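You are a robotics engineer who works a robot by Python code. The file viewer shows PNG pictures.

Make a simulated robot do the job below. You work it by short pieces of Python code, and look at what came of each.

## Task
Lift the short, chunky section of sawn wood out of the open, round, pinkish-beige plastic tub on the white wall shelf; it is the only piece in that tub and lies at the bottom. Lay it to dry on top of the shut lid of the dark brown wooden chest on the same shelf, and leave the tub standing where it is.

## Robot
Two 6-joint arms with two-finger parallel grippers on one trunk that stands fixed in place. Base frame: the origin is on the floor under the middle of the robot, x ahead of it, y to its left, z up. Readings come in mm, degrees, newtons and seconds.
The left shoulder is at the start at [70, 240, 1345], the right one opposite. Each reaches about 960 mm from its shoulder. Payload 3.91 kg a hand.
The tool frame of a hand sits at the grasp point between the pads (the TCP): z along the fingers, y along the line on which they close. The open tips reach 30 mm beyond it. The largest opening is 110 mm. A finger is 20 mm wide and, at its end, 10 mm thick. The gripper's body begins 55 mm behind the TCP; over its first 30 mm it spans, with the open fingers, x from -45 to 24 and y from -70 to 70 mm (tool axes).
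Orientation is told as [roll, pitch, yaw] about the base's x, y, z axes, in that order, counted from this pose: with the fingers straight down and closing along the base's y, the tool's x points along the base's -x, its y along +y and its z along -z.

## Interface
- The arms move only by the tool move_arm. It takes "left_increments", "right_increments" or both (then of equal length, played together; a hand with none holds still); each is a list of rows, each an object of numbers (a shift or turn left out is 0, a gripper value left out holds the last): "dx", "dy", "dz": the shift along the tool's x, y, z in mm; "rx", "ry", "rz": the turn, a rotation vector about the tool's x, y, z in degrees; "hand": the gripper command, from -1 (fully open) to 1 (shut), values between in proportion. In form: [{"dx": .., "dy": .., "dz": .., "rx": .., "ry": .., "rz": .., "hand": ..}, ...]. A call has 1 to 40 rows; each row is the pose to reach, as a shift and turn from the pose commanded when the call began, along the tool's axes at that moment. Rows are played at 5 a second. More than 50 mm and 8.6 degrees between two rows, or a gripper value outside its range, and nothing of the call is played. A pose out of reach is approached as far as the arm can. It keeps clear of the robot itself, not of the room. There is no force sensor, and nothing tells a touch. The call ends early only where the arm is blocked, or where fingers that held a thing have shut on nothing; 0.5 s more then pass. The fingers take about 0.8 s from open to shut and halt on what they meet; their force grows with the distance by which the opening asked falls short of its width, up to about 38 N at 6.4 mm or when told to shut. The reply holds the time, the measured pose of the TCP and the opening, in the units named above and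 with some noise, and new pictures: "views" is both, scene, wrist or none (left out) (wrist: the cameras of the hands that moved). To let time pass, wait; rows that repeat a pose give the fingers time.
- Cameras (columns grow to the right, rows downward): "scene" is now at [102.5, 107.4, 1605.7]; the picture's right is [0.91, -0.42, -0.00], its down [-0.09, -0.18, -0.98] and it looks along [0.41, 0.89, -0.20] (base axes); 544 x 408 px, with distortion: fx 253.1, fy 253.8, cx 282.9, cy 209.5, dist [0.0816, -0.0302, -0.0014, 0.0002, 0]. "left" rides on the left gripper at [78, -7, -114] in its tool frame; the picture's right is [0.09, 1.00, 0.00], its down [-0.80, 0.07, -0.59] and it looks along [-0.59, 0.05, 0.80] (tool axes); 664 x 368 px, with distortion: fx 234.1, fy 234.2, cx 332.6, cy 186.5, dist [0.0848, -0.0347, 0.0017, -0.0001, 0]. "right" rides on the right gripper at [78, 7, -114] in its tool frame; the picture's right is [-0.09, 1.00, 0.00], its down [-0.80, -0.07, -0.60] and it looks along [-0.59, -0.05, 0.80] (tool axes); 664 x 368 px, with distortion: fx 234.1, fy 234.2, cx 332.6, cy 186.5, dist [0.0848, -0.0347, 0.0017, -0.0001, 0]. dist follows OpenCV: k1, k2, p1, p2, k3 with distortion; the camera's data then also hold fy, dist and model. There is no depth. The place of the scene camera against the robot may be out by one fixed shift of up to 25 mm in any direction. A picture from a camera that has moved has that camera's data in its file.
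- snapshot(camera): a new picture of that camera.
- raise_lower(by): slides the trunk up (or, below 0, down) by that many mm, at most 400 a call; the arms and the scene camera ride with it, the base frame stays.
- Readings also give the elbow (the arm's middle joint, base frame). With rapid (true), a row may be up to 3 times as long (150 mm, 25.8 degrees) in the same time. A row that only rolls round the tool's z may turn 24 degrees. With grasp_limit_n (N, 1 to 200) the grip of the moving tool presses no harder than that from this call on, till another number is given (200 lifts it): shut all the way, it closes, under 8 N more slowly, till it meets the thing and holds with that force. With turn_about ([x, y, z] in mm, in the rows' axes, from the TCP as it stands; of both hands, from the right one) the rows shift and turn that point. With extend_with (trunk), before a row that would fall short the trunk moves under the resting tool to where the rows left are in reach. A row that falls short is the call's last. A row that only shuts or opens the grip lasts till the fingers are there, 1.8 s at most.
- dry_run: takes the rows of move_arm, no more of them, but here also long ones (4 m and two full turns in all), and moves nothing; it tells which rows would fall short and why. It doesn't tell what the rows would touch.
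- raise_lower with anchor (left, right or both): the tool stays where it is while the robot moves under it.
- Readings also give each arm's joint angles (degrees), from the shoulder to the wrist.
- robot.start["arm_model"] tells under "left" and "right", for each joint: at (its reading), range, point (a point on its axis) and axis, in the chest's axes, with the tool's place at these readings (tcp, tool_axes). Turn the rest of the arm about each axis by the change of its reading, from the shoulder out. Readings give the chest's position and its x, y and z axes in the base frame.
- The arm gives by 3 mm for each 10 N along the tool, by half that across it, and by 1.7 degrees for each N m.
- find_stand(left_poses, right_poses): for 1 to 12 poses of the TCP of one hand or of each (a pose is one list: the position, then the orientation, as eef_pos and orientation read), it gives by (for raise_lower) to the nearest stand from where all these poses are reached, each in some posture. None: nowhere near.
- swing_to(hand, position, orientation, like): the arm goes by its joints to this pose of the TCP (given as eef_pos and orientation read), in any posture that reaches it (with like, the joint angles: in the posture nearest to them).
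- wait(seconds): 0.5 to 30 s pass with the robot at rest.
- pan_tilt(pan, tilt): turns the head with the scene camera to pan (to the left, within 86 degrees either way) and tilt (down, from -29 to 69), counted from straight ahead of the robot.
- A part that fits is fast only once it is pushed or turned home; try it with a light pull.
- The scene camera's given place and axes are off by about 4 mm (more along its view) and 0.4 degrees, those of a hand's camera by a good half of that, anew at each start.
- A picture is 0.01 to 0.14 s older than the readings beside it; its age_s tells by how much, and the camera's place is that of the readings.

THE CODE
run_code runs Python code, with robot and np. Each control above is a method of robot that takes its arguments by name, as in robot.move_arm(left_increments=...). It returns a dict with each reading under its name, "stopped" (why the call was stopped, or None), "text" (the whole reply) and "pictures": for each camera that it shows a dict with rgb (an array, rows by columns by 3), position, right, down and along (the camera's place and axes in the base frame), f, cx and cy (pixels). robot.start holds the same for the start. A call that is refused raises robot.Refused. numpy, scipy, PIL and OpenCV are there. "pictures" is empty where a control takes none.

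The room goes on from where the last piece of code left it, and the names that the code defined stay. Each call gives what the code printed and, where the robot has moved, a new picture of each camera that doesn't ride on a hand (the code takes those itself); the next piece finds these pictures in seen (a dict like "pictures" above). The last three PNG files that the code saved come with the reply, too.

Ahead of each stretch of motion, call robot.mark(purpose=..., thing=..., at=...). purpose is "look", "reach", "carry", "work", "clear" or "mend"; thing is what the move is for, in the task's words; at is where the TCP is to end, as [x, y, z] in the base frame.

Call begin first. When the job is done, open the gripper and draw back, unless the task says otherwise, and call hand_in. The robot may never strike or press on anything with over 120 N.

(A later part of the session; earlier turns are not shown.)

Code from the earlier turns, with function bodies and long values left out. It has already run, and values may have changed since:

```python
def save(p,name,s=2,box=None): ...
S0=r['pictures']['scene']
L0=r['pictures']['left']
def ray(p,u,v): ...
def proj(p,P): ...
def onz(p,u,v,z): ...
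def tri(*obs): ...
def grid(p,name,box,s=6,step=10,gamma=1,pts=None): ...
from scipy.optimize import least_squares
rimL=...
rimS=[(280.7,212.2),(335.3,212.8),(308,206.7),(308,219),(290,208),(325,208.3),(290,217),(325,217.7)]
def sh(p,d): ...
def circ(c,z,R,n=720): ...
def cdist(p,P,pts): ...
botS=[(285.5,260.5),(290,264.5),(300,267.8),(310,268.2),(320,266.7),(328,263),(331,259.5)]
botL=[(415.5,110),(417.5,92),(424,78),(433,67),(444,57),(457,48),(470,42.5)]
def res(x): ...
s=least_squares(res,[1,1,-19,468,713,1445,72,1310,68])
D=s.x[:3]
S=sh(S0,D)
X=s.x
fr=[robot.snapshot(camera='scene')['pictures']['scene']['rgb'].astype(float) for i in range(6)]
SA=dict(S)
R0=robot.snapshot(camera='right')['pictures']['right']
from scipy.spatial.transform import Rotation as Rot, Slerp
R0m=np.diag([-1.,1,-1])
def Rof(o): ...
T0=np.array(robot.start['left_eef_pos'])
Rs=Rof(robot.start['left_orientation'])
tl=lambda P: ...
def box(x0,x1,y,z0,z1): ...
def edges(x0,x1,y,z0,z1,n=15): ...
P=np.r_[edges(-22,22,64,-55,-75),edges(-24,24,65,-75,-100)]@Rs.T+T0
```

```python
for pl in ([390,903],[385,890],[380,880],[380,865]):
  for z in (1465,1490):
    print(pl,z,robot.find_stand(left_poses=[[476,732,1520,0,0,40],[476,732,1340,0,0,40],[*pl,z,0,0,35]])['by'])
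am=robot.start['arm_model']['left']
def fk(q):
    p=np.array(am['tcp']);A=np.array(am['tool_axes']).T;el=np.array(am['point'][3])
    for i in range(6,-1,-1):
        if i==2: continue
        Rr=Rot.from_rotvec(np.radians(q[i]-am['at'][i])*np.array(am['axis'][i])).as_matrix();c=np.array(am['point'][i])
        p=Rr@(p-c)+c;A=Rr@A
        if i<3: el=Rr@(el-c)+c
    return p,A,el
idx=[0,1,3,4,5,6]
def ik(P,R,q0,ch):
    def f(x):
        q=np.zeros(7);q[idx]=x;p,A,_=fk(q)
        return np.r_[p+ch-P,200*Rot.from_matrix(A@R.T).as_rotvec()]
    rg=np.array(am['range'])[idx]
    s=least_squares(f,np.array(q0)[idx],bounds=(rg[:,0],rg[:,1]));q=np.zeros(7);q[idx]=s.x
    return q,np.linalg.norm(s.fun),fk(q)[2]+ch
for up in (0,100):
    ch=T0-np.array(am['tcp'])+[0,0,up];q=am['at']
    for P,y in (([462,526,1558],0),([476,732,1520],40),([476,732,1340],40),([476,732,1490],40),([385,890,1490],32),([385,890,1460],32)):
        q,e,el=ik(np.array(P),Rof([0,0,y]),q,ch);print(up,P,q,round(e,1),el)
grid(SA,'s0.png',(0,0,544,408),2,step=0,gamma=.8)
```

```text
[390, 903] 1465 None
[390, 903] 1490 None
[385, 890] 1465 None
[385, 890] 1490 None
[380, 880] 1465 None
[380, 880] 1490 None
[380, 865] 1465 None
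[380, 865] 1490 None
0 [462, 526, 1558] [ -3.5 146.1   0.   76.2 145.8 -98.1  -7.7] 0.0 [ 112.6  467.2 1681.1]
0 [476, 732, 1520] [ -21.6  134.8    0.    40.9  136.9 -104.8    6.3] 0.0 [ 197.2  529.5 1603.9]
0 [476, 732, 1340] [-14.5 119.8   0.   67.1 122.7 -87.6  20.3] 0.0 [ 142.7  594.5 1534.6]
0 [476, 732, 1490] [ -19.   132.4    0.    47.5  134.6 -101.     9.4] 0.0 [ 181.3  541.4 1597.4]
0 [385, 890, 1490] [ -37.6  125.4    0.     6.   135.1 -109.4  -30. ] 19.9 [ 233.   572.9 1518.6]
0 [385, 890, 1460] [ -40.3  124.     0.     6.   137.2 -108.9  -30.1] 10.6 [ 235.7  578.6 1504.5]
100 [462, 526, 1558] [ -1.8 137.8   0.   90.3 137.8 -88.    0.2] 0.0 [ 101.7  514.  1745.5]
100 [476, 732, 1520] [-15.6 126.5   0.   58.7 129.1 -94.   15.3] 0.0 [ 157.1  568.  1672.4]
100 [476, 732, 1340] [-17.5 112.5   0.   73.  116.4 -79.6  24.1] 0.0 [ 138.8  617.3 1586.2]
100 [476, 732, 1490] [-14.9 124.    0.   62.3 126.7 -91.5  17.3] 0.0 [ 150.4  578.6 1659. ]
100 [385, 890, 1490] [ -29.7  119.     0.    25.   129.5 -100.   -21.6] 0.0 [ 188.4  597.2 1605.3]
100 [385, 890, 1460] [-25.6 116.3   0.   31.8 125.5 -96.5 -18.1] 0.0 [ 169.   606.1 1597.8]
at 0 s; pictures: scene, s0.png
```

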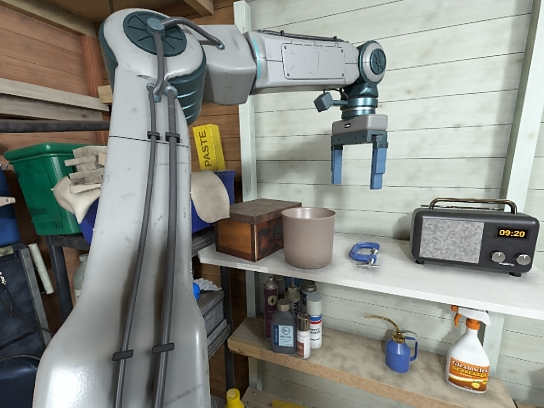

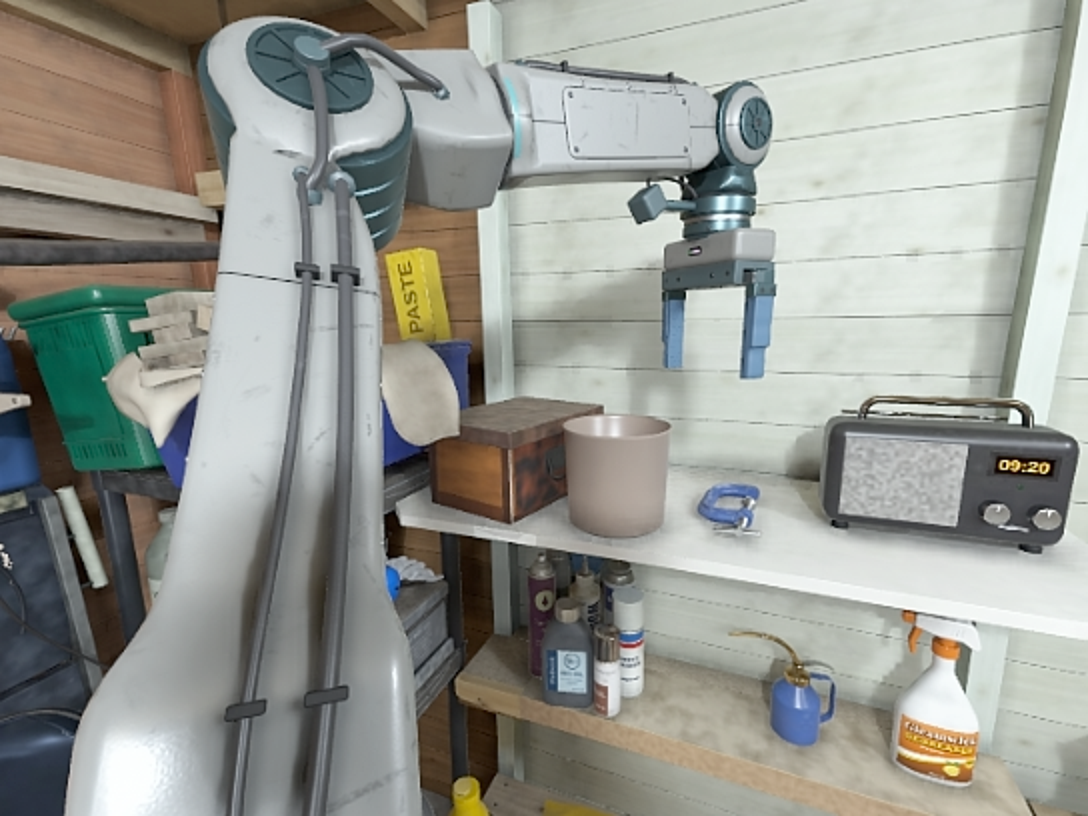

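```python
for p in ([476,732,1520,0,0,40],[476,732,1490,0,0,40],[476,732,1340,0,0,40],[385,890,1460,0,0,35],[385,860,1460,0,0,35],[370,840,1460,0,0,35],[385,890,1490,0,0,35]):
    print(p,robot.find_stand(left_poses=[p])['by'])
cmdP=T0.copy();cmdR=Rof([0,0,0])
def rows(poses,P0=None,R0_=None):
    P0=cmdP if P0 is None else P0;R0_=cmdR if R0_ is None else R0_
    o=[]
    for P,R,h in poses:
        d=R0_.T@(np.array(P)-P0);r=np.degrees(Rot.from_matrix(R0_.T@R).as_rotvec())
        w=dict(zip(('dx','dy','dz','rx','ry','rz'),map(float,np.r_[d,r])))
        if h is not None:w['hand']=float(h)
        o.append(w)
    return o
Y=lambda y:Rof([0,0,y])
print(robot.dry_run(left_increments=rows([([476,732,1520],Y(40),None),([476,732,1340],Y(40),None),([476,732,1490],Y(40),None),([385,890,1485],Y(33),None),([385,890,1460],Y(33),None)]))['text'])
```

```text
[476, 732, 1520, 0, 0, 40] None
[476, 732, 1490, 0, 0, 40] 0.0
[476, 732, 1340, 0, 0, 40] 0.0
[385, 890, 1460, 0, 0, 35] None
[385, 860, 1460, 0, 0, 35] None
[370, 840, 1460, 0, 0, 35] None
[385, 890, 1490, 0, 0, 35] None
left hand would fall short: row 4, 5 (row 4: joint 3, 5 at its end (1 is at the shoulder); short by 48.0 mm and 1.0 degrees; the last pose is in reach with the trunk moved by 50.0 mm; with extend_with the robot looks for a place from which the rows are in reach)
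at 0 s; pictures: scene
```

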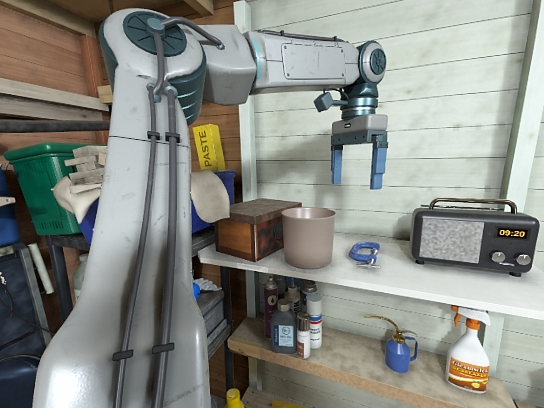

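```python
robot.mark(purpose='reach',thing='short, chunky section of sawn wood in the tub',at=[462.5,526,1558.3])
r=robot.raise_lower(by=98,anchor='left');print(r['text'])
def snap(cam,n=4):
    ps=[robot.snapshot(camera=cam)['pictures'][cam] for i in range(n)]
    p=dict(ps[-1]);p['rgb']=np.mean([q['rgb'].astype(float) for q in ps],0).round().astype(np.uint8)
    for k in('position','right','down','along'):p[k]=np.mean([q[k] for q in ps],0)
    return sh(p,D) if cam=='scene' else p
S1=snap('scene');print(S1['position'])
cmdP=np.array(r['left_eef_pos']);cmdR=Rof(r['left_orientation'])
print(robot.dry_run(left_increments=rows([([476,732,1520],Y(40),None),([476,732,1340],Y(40),None),([476,732,1490],Y(40),None),([385,890,1485],Y(33),None),([385,890,1460],Y(33),None)]))['text'])
grid(SA,'s0.png',(150,110,350,300),5)
grid(S1,'s1.png',(150,130,350,320),5)
```

```text
t: 2.3
left_eef_pos: [462.7, 527.6, 1558.8]
left_orientation: [-0.1, 0.0, 0.0]
left_width: 110.1
left_joint angles: [-1.9, 138.1, 0.0, 90.0, 138.1, -88.0, 0.0]
left_elbow: [99.8, 514.3, 1745.5]
right_eef_pos: [353.2, -531.6, 1536.7]
right_orientation: [0.0, 0.1, 0.0]
right_width: 110.1
right_joint angles: [23.4, 117.3, 0.0, 106.6, 122.4, -105.1, 15.2]
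right_elbow: [14.2, -603.3, 1624.1]
trunk travel left (down, up): [-938.0, 2.0]
chest position: [2.3, 0.5, 1442.3]
chest axes: [[1.0, 0.0, -0.0017], [0.0, 1.0, 0.0003], [0.0017, -0.0003, 1.0]]
head pan, tilt: [65.2, 11.6]
[ 108.7  108.2 1684.2]
every row is in reach
at 2 s; pictures: scene, s0.png, s1.png
```

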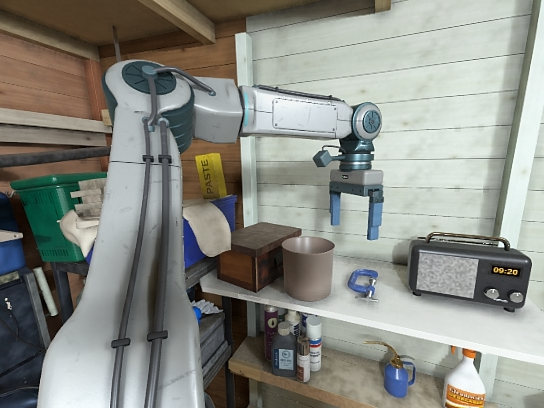

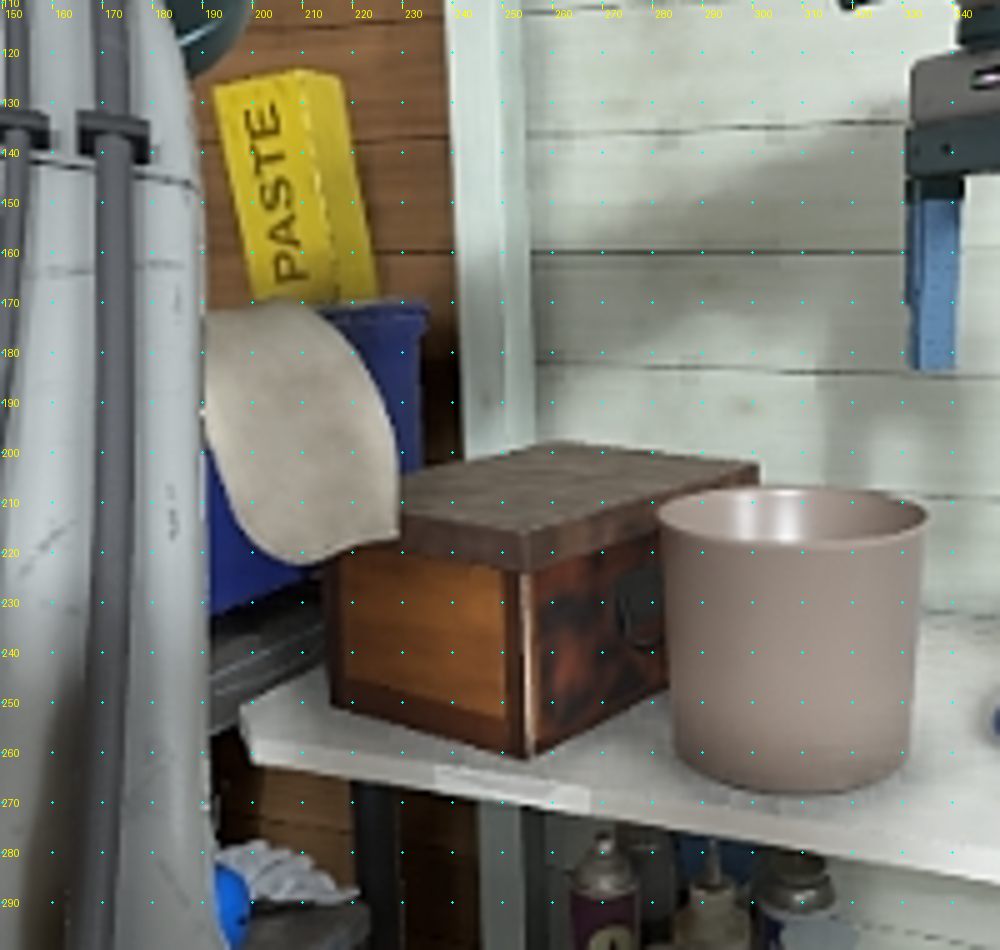

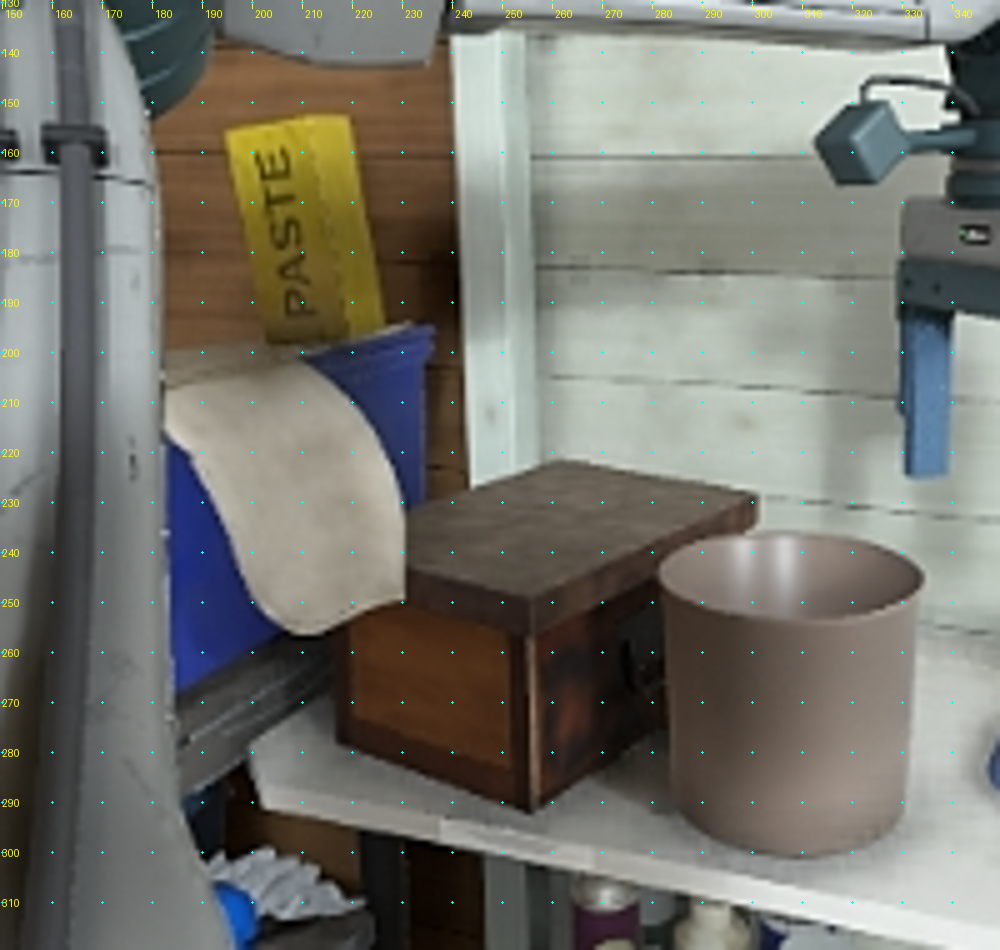

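```python
for n,a,b in (('cloth corner',(229.2,217),(230.5,249)),('cloth low',(210,222.5),(211,256.5)),('cloth top',(212,171),(210,202)),('paste',(192.7,127),(194.7,155.5)),('blue',(235,171),(236,195)),('chest near',(254.5,215.8),(255.6,249)),('chest far',(261,197.7),(261.7,221.3)),('chest right',(301.3,202.2),(301.3,228.3)),('chest bottom',(255,261.5),(256,292.3))):
    print(n,*tri((S,*a),(S1,*b)))
print([onz(S1,*q,1429) for q in((255.6,249),(261.7,221.3),(301.3,228.3),(230.7,243.5))])
```

```text
cloth corner [ 268.4  827.6 1416.8] [np.float64(0.03870623291175314), np.float64(0.03870623291176388)]
cloth low [ 209.3  804.4 1412.2] [np.float64(1.110612025152645), np.float64(1.1106120251525802)]
cloth top [ 238.   924.7 1545.2] [np.float64(5.782639924945664), np.float64(5.782639924945703)]
paste [ 217.9 1108.9 1689.2] [np.float64(0.4229912695312274), np.float64(0.4229912695313159)]
blue [ 369.3 1135.7 1532. ] [np.float64(0.11868691016569696), np.float64(0.11868691016571545)]
chest near [ 327.   770.2 1426.6] [np.float64(0.6089496101379959), np.float64(0.608949610138035)]
chest far [ 452.4 1061.7 1428. ] [np.float64(0.6506172508508156), np.float64(0.6506172508508072)]
chest right [ 549.1  901.2 1427.8] [np.float64(0.7802137906494725), np.float64(0.7802137906493678)]
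chest bottom [ 328.5  779.6 1286.9] [np.float64(0.6659226919146976), np.float64(0.6659226919147216)]
[array([ 325.6,  763.7, 1429. ]), array([ 451.6, 1057.6, 1429. ]), array([ 547.7,  897. , 1429. ]), array([ 272.8,  841.1, 1429. ])]
at 2 s; pictures: none, as the robot has not moved
```

```python
H=lambda w:1-2*w/110
def ease(t):return t*t*(3-2*t)
def seg(P1,R1,n,h0=None,h1=None,P0=None,R0_=None):
    P0=cmdP if P0 is None else np.array(P0);R0_=cmdR if R0_ is None else R0_
    sl=Slerp([0,1],Rot.from_matrix([R0_,R1]));o=[]
    for i in range(1,n+1):
        s=ease(i/n);o.append((P0+(np.array(P1)-P0)*s,sl(s).as_matrix(),None if h1 is None else h0+(h1-h0)*s))
    return o
def go(poses,**k):
    global cmdP,cmdR
    r=robot.move_arm(left_increments=rows(poses),**k)
    cmdP=np.array(poses[-1][0],float);cmdR=poses[-1][1]
    print('stopped',r['stopped'],r['left_eef_pos'],r['left_orientation'],r['left_width'],r['left_joint angles'],r['chest position'])
    return r
robot.mark(purpose='reach',thing='short, chunky section of sawn wood in the tub',at=[477,732,1485])
ps=seg([477,732,1485],Y(40),10)
ps=[(p,R,H(80) if i>=2 else None) for i,(p,R,_) in enumerate(ps)]
r=go(ps)
L1=snap('left');S2=snap('scene')
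save(L1,'l0.png')
P=np.r_[circ(X[3:5],X[5],X[6],60),circ(X[3:5],X[7],X[8],60)]
grid(L1,'l1.png',(210,10,460,220),5,pts=proj(L1,P),gamma=.6)
```

```text
stopped None [474.2, 732.2, 1486.7] [-0.1, -0.3, 40.1] 80.3 [-14.0, 123.5, 0.0, 63.3, 126.0, -91.0, 18.1] [2.5, 0.6, 1442.4]
at 6 s; pictures: scene, l0.png, l1.png
```

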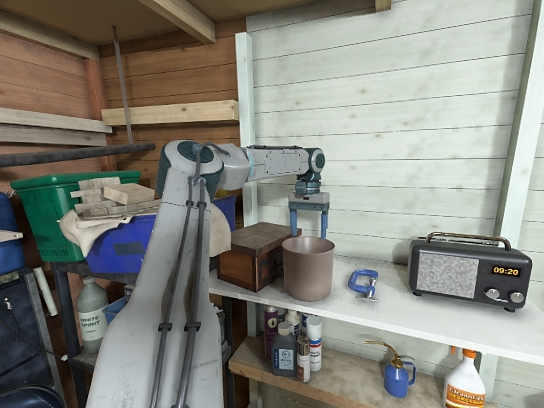

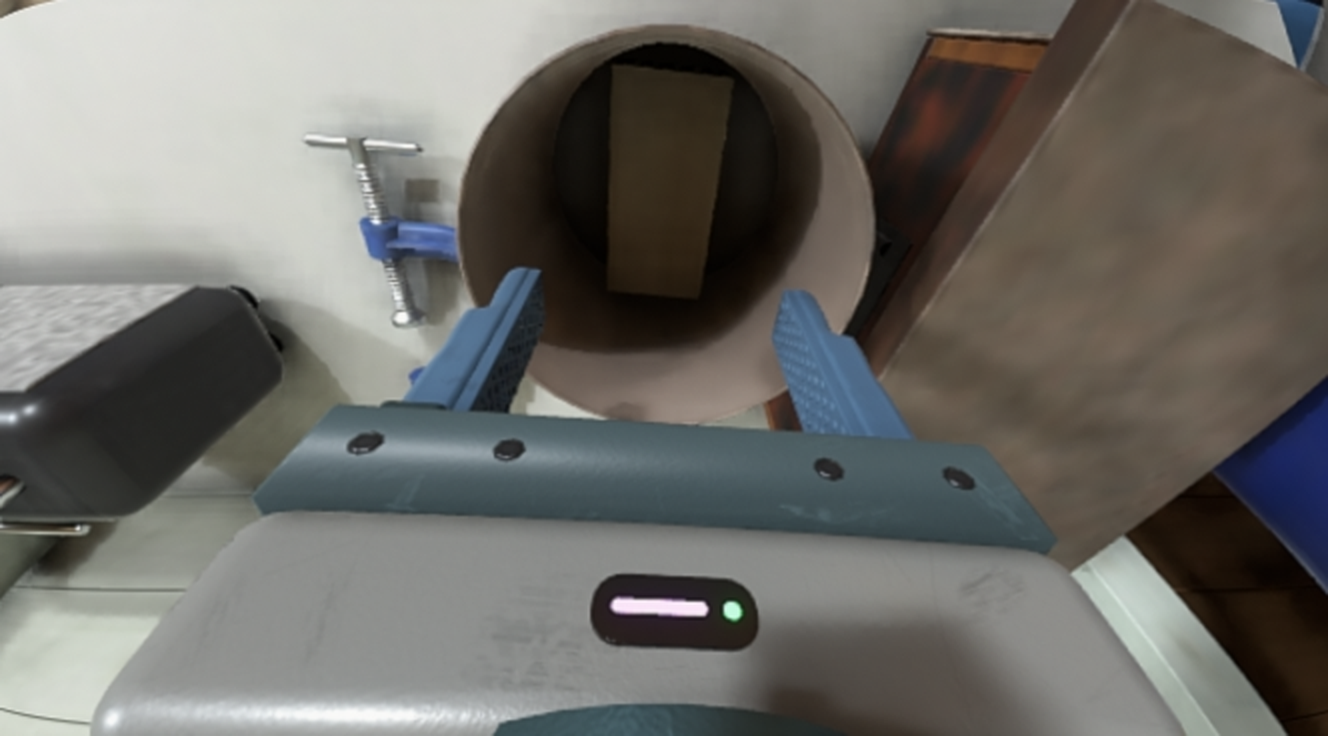

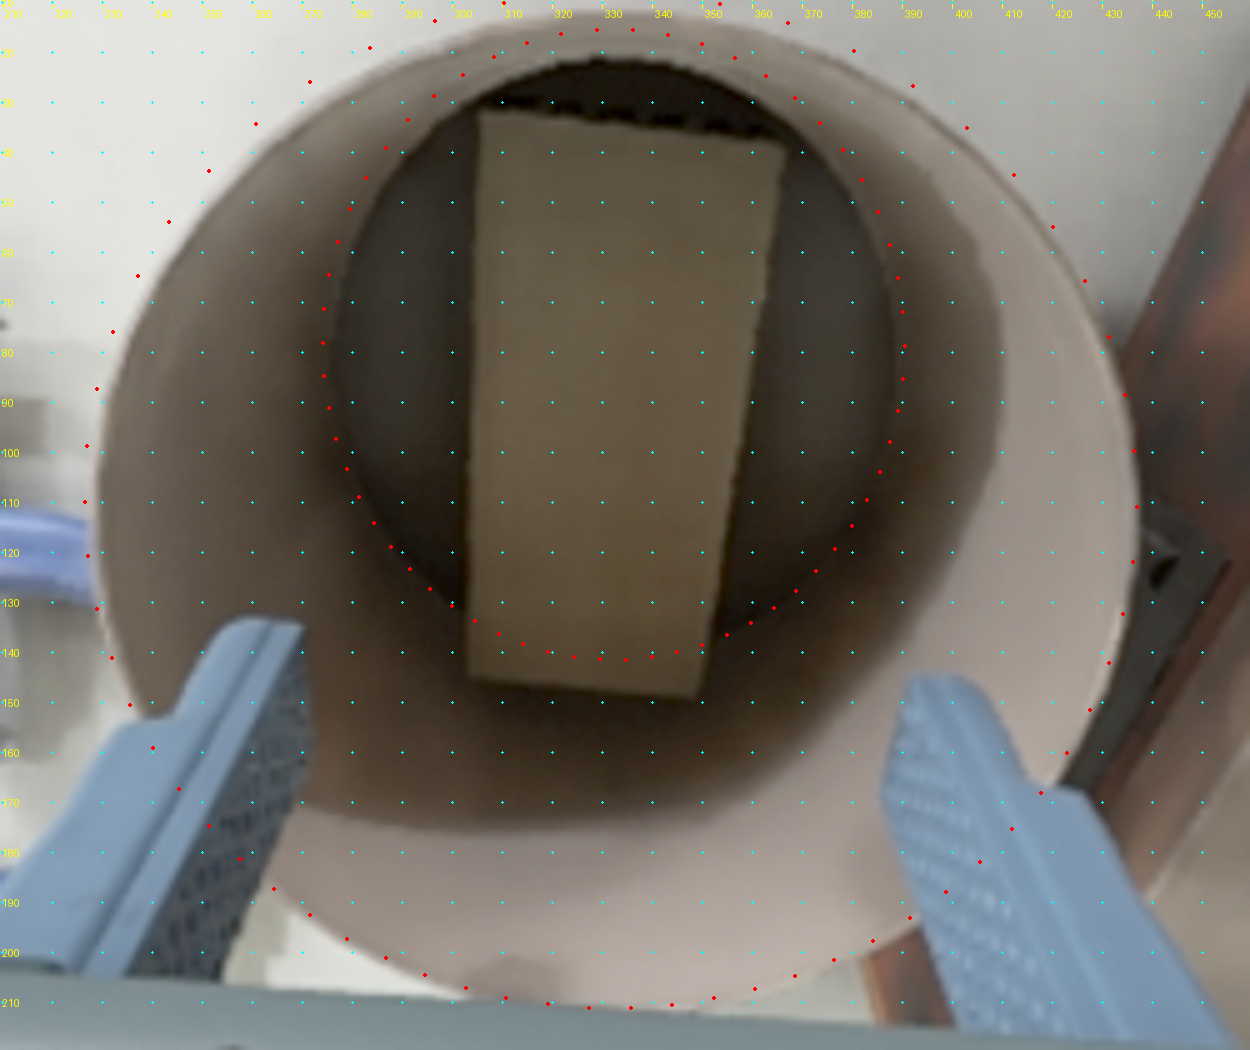

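```python
print(tri((L0,465,146.5),(L1,303.2,145)),tri((L0,505.7,126),(L1,349,149.2)))
rimL1=np.array([(229,115),(231,92),(240,66),(255,44.5),(275,27.5),(300,16),(332,11.7),(360,15.5),(385,26),(405,41.5),(420,60),(432,83),(437.5,112),(436,133),(430,153),(270,192.5),(290,202.5),(310,209),(360,208),(380,200.5)])
def res(x):
    c=x[:2];z,R=x[2:4]
    return cdist(L0,circ(c,z,R),np.array(rimL))+cdist(L1,circ(c,z,R),rimL1)
s=least_squares(res,[476,732,1430,78]);print(s.x,np.round(s.fun,1));rim=s.x
for z in (1330,1335,1340):
    W=np.array([onz(L1,*q,z) for q in((305.5,31.7),(366.8,38.8),(349,149.2),(303.2,145))])
    print(z,W.mean(0),[round(np.linalg.norm(W[i]-W[i-1]),1) for i in range(4)],np.degrees(np.arctan2(*(W[2]+W[3]-W[0]-W[1])[1::-1])),np.linalg.norm(W[:,:2]-rim[:2],axis=1))
print(L1['position'],r['text'])
grid(S2,'s1.png',(260,160,360,310),7,pts=proj(S2,circ(rim[:2],rim[2],rim[3],40)))
```

```text
(array([ 543.8,  747.3, 1326.1]), [np.float64(0.8764217860416637), np.float64(0.876421786041657)]) (array([ 507.5,  795.2, 1321.7]), [np.float64(0.6363675567504284), np.float64(0.6363675567505063)])
[ 477.8  734.2 1427.8   79.2] [-1.1 -0.   0.5  0.1 -0.  -0.6 -0.3  0.7  0.9  0.6  0.  -0.2 -0.3 -0.
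 -0.  -0.2 -0.2 -0.4  0.2  0.5  0.1 -0.4 -0.4 -0.4  0.1  0.5  0.9  0.9
  0.2 -0.2 -0.6 -1.3 -1.6 -0.6  0.5  1.3  2.1  0.7 -0.5 -0.5 -0.4 -0.5]
1330 [ 478.7  731.4 1330. ] [np.float64(118.2), np.float64(58.9), np.float64(118.4), np.float64(58.8)] 39.53268200704629 [68.2 66.1 63.9 66.3]
1335 [ 477.6  730.4 1335. ] [np.float64(116.0), np.float64(57.8), np.float64(116.3), np.float64(57.7)] 39.53268200704627 [68.3 66.2 61.3 63.8]
1340 [ 476.5  729.4 1340. ] [np.float64(113.8), np.float64(56.8), np.float64(114.1), np.float64(56.6)] 39.532682007046304 [68.5 66.3 58.7 61.4]
[ 420.   676.2 1600.8] t: 5.7
left_eef_pos: [474.2, 732.2, 1486.7]
left_orientation: [-0.1, -0.3, 40.1]
left_width: 80.3
left_joint angles: [-14.0, 123.5, 0.0, 63.3, 126.0, -91.0, 18.1]
left_elbow: [146.7, 582.9, 1659.0]
right_eef_pos: [353.1, -528.9, 1537.6]
right_orientation: [0.0, 0.1, 0.0]
right_width: 110.1
right_joint angles: [23.5, 117.4, 0.0, 106.6, 122.5, -105.1, 15.3]
right_elbow: [12.5, -607.7, 1621.7]
left joints allow a turn about the tool's z of: [190.0, -150.0]
trunk travel left (down, up): [-938.0, 2.0]
chest position: [2.5, 0.6, 1442.4]
chest axes: [[1.0, 0.0, -0.0016], [0.0, 1.0, -0.0003], [0.0016, 0.0003, 1.0]]
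head pan, tilt: [65.2, 11.6]
at 6 s; pictures: s1.png
```

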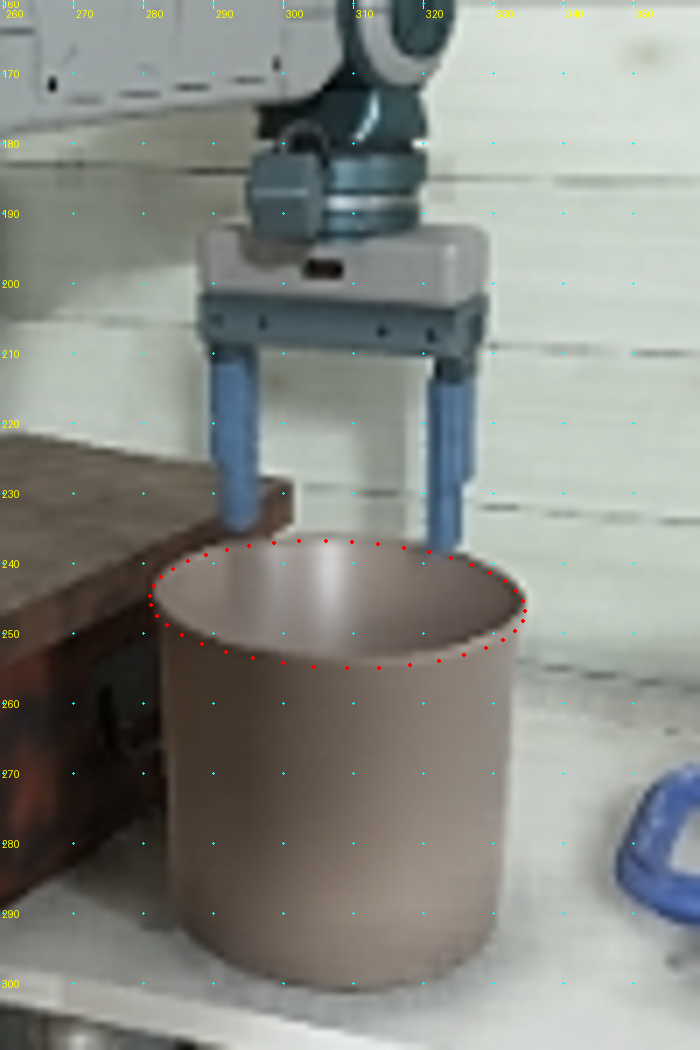

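```python
o,d=ray(S,319,111.5)
for y in (505,519,533):
    print('cam corner',tl(o+d*(y-o[1])/d[1]))
def adj(p,dp,dr):
    q=dict(p);A=np.c_[p['right'],p['down'],p['along']]
    q['position']=np.array(p['position'])+A@dp;A=A@Rot.from_rotvec(np.radians(dr)).as_matrix()
    q['right'],q['down'],q['along']=A.T;return q
rimS1=np.array([(281,244.3),(334.3,245.5),(307,236),(308,254.2),(290,238.5),(325,239),(290,251.2),(325,252)])
WL1=np.array(((305.5,31.7),(366.8,38.8),(349,149.2),(303.2,145)))
def wood(x):
    cx,cy,z,a,l,w=x;u=np.array([np.cos(np.radians(a)),np.sin(np.radians(a)),0]);v=np.array([-u[1],u[0],0])
    return np.array([[cx,cy,z]+i*l/2*u+j*w/2*v for i,j in((-1,-1),(-1,1),(1,1),(1,-1))])
def cams(x):
    return adj(adj(L0,x[0:3],x[3:6]),x[12:15],x[15:18]),adj(adj(L1,x[0:3],x[3:6]),x[18:21],x[21:24]),adj(S,x[6:9],x[9:12]),adj(S1,x[6:9],x[9:12])
def res(x):
    a,b,s0,s1=cams(x);c=x[24:26];z,R,zb,Rb=x[26:30];W=wood(x[30:36]);C=circ(c,z,R);B=circ(c,zb,Rb)
    o=cdist(a,C,np.array(rimL))+cdist(b,C,rimL1)+cdist(s0,C,np.array(rimS))+cdist(s1,C,rimS1)+cdist(s0,B,np.array(botS))+cdist(a,B,np.array(botL))
    o+=list((proj(b,W)-WL1).ravel()*1.5)+list((proj(a,W[2:])-[(505.7,126),(465,146.5)]).ravel()*1.5)
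    o+=list((proj(s0,[[452.5,591,1528.3],[472.5,581,1528.3],[452.5,471,1528.3],[472.5,461,1528.3]])-np.array([[331.3,183.2],[340.5,183.4],[369.4,188.6],[381.4,188.3]])).ravel())
    for obs in ([(s0,301.3,202.2),(s1,301.3,228.3),(a,619,194)],[(s0,356,264),(a,379,145.3),(b,211,74.5)],[(s0,380,266.5),(a,350,163.5),(b,152,68.5)],[(a,390.3,197),(b,202.5,158.5)]):
        P,_=tri(*obs)
        for p,u,v in obs:o+=list(proj(p,P)[0]-[u,v])
    o=list(np.array(o)/.6)
    o+=list(x[0:3]/2)+list(x[3:6]/.25)+list(x[6:9]/8)+list(x[9:12]/.4)+list(x[12:15]/.8)+list(x[15:18]/.1)+list(x[18:21]/.8)+list(x[21:24]/.1)
    return o
s=least_squares(res,np.r_[np.zeros(24),477,733,1429,78,1290,71,479,732,1328,39.5,118,59]);np.set_printoptions(precision=2)
print(s.x[:24],s.x[24:30],s.x[30:],np.std(s.fun));print(np.sqrt(np.diag(np.linalg.inv(s.jac.T@s.jac)))[24:]);BX=s.x
for i in range(4):
    q=robot.snapshot(camera='left');print(q['pictures']['left']['position'],q.get('left_eef_pos'))
```

```text
cam corner [ 102.2  -21.2 -103.9]
cam corner [  93.3   -7.2 -106.6]
cam corner [  84.4    6.8 -109.3]
[ 1.67 -1.08 -0.3   0.07 -0.09  0.07  0.53 -1.05 -2.62 -0.05 -0.18  0.32
  0.31 -0.16  0.28 -0.03  0.05  0.03 -0.04 -0.01 -0.33  0.04 -0.06 -0.02] [ 475.05  732.83 1430.55   77.88 1289.52   70.76] [ 476.57  730.92 1329.24   39.54  118.12   58.66] 0.7490185512227355
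[1.5  1.79 1.36 0.51 2.02 0.79 1.57 1.92 2.39 0.29 1.18 0.62]
[ 420.   676.2 1600.8] None
[ 420.   676.2 1600.8] None
[ 420.   676.2 1600.8] None
[ 420.   676.2 1600.8] None
at 6 s; pictures: none, as the robot has not moved
```

```python
robot.mark(purpose='reach',thing='short, chunky section of sawn wood in the tub',at=[476.5,731.5,1337])
r=go(seg([478.3,731.5,1336],Y(39.5),9))
L2=snap('left');S3=snap('scene')
grid(L2,'l0.png',(0,0,664,368),2,step=0,gamma=.6)
grid(S3,'s1.png',(260,190,360,310),8,pts=proj(S3,circ(rim[:2],rim[2],rim[3],40)))
```

```text
stopped None [478.3, 730.2, 1337.5] [0.0, -0.1, 39.6] 80.3 [-17.5, 112.5, 0.0, 73.5, 116.3, -79.1, 24.2] [2.7, 0.7, 1442.4]
at 8 s; pictures: scene, l0.png, s1.png
```

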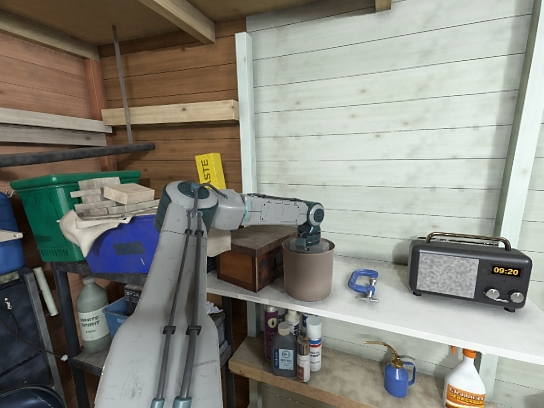

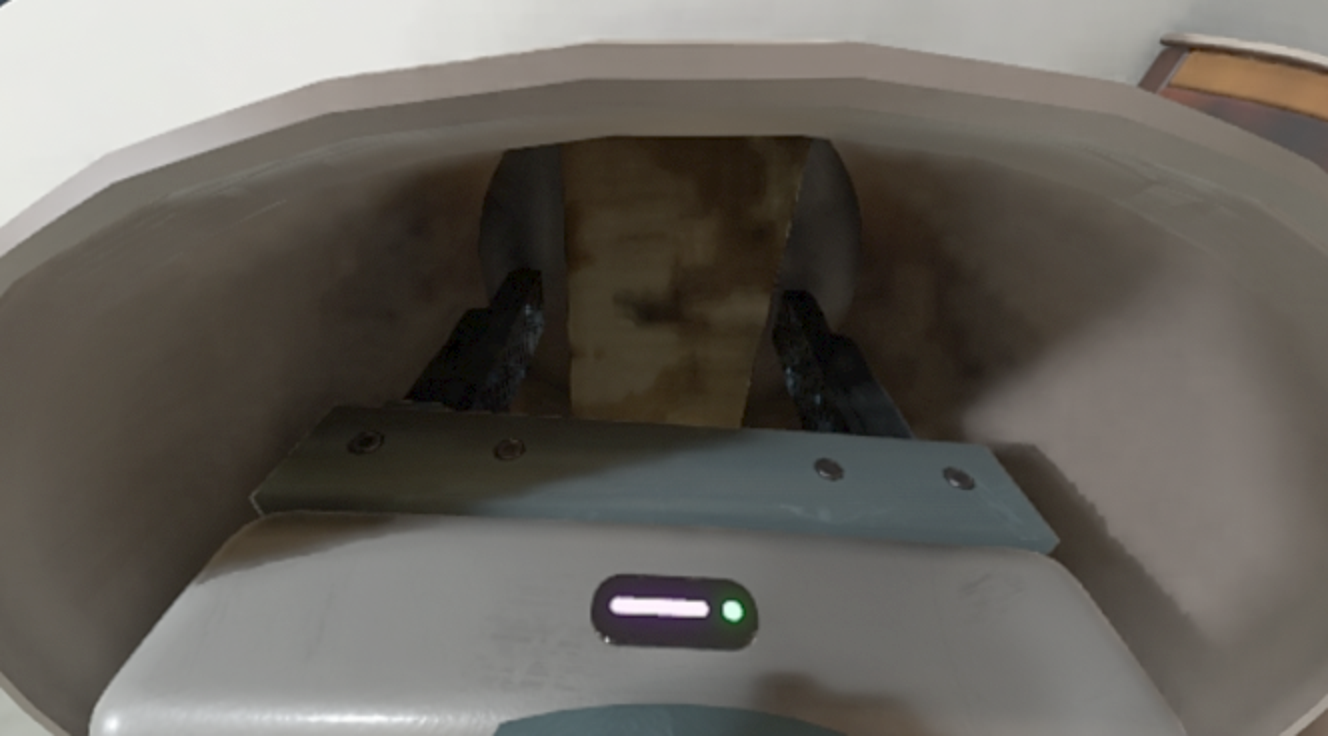

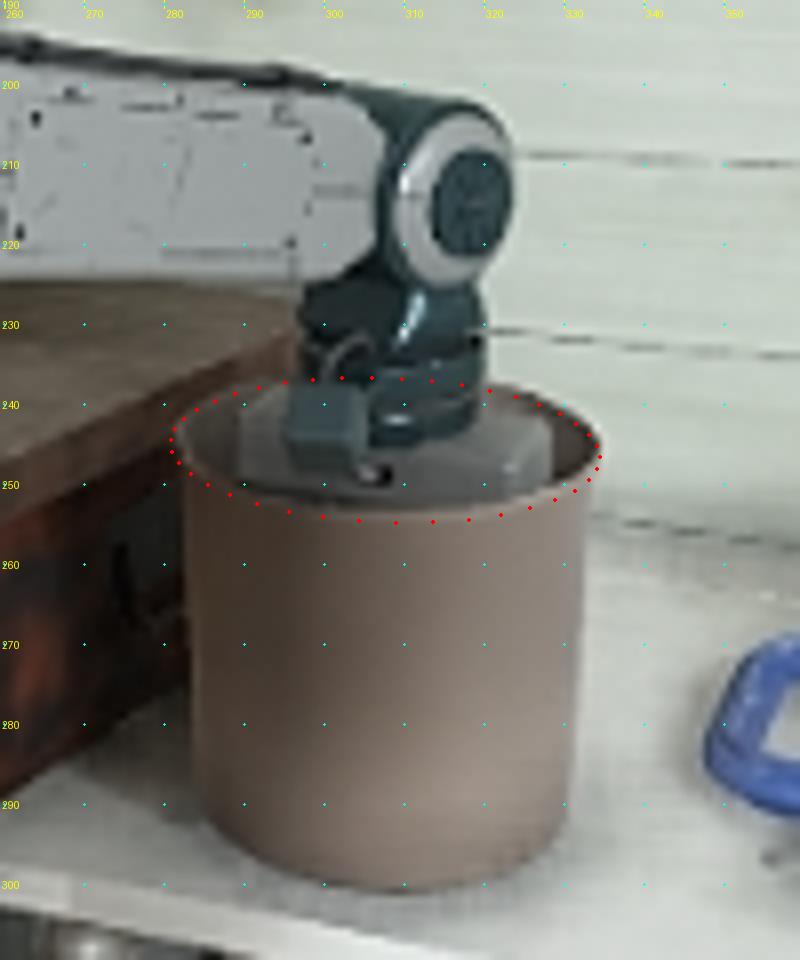

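```python
he=lambda p:adj(p,BX[0:3],BX[3:6])
a=he(L2);Tm=np.array(r['left_eef_pos']);Rm=Rof(r['left_orientation'])
for z in (1325,1329,1333):
    print(z,[Rm.T@(onz(a,*q,z)-Tm) for q in((282,80),(286,205),(403,80),(372,210))])
W=wood(BX[30:36]);P=np.concatenate([np.linspace(W[i-1],W[i],12) for i in range(4)])
grid(L2,'l0.png',(220,50,450,230),5,gamma=.45,pts=proj(a,P))
```

```text
1325 [array([ 49.47, -26.93,  12.41]), array([-33.14, -27.78,  12.56]), array([54.58, 32.89, 12.4 ]), array([-32.48,  34.06,  12.56])]
1329 [array([ 50.41, -26.21,   8.41]), array([-29.59, -27.03,   8.55]), array([55.36, 31.72,  8.4 ]), array([-28.95,  32.85,   8.55])]
1333 [array([ 51.34, -25.49,   4.41]), array([-26.04, -26.29,   4.55]), array([56.13, 30.55,  4.4 ]), array([-25.43,  31.65,   4.54])]
at 8 s; pictures: l0.png
```

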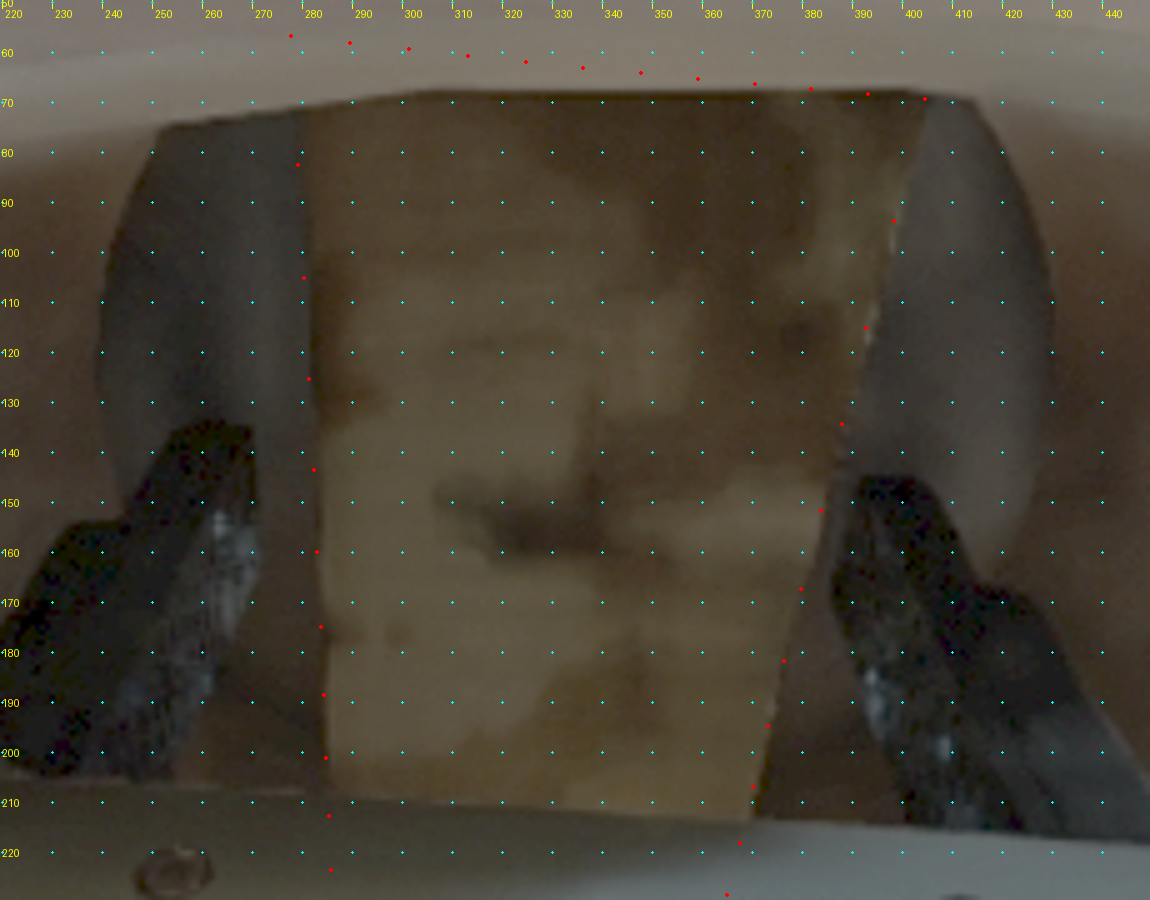

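```python
robot.mark(purpose='reach',thing='short, chunky section of sawn wood in the tub',at=[476.5,732,1337])
G=np.array([476.5,732.7,1336])
r=go([(G,Y(39.5),H(72)),(G,Y(39.5),1)])
L3=snap('left');grid(L3,'l0.png',(0,0,664,368),2,step=0,gamma=.6);print(L3['position']);rg=r
```

```text
stopped None [474.6, 732.8, 1338.4] [0.0, -0.1, 39.6] 59.2 [-17.3, 112.4, 0.0, 73.3, 116.2, -79.4, 24.0] [2.4, 0.5, 1442.4]
[ 420.6  677.4 1452.5]
at 9 s; pictures: scene, l0.png
```

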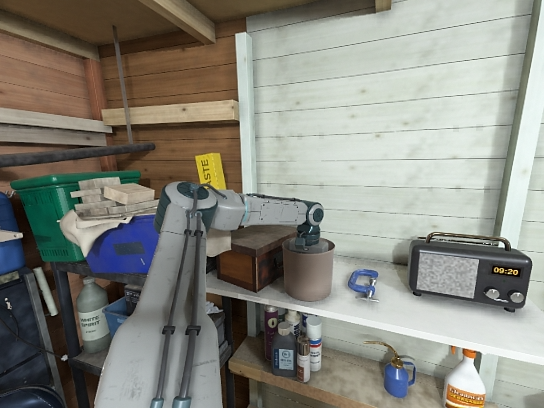

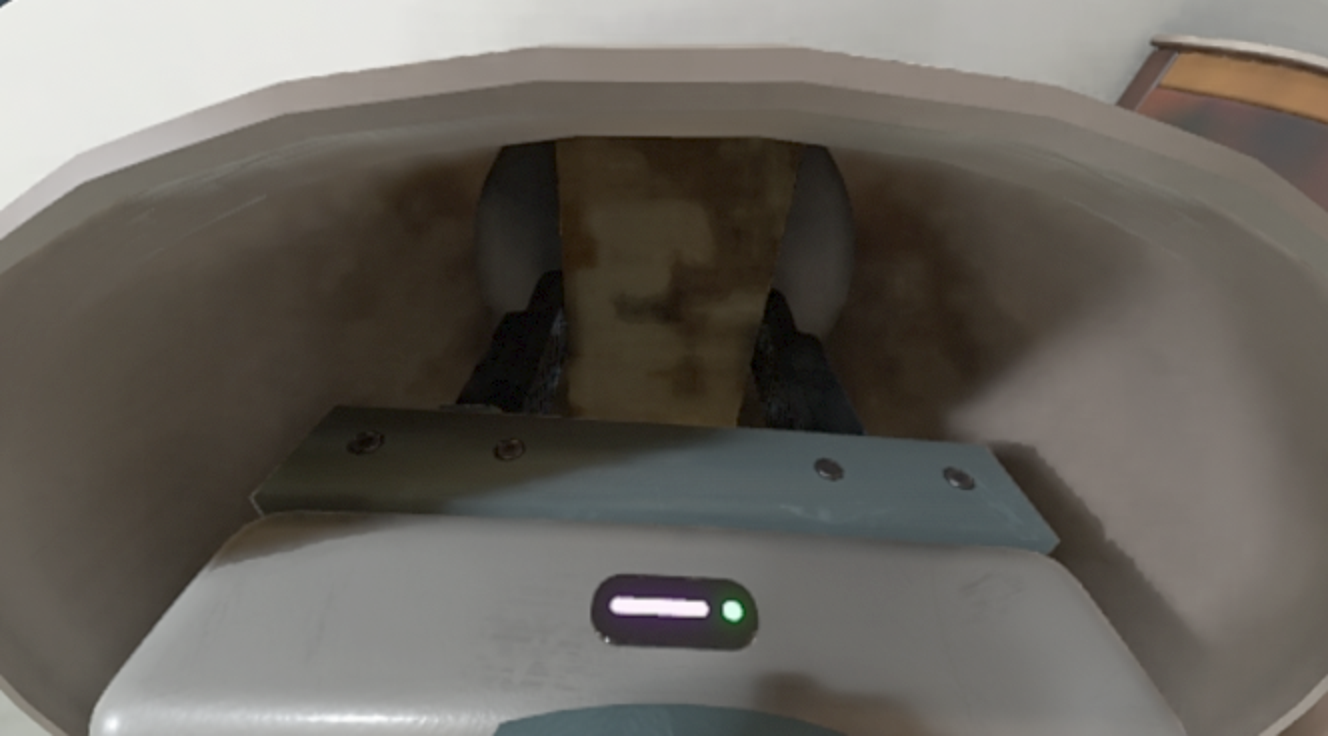

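```python
robot.mark(purpose='carry',thing='short, chunky section of sawn wood',at=[475.5,732.7,1503])
r=go(seg([477,732.7,1502],Y(39.5),10))
L4=snap('left');S4=snap('scene',6)
Tm=np.array(r['left_eef_pos']);Rm=Rof(r['left_orientation'])
grid(L4,'l0.png',(0,0,664,368),2,step=0,gamma=.8)
grid(S4,'s1.png',(265,200,350,310),10,gamma=.7,pts=proj(S4,box(-59,59,29.5,9,46)@Rm.T+Tm))
for pl in ([388,905],[386,897]):
  print(robot.dry_run(left_increments=rows([([*pl,1497],Y(31),None),([*pl,1472],Y(31),None)]))['text'])
```

```text
stopped None [475.5, 733.2, 1504.9] [0.0, 0.0, 39.6] 59.2 [-14.8, 125.2, 0.0, 61.0, 127.8, -92.6, 16.2] [2.7, 0.9, 1442.4]
left hand would fall short: row 1 (row 1: joint 3 at its end (1 is at the shoulder); short by 7.0 mm and 0.0 degrees; another posture of the arm reaches the last pose; with extend_with the robot looks for a place from which the rows are in reach)
every row is in reach
at 12 s; pictures: scene, l0.png, s1.png
```

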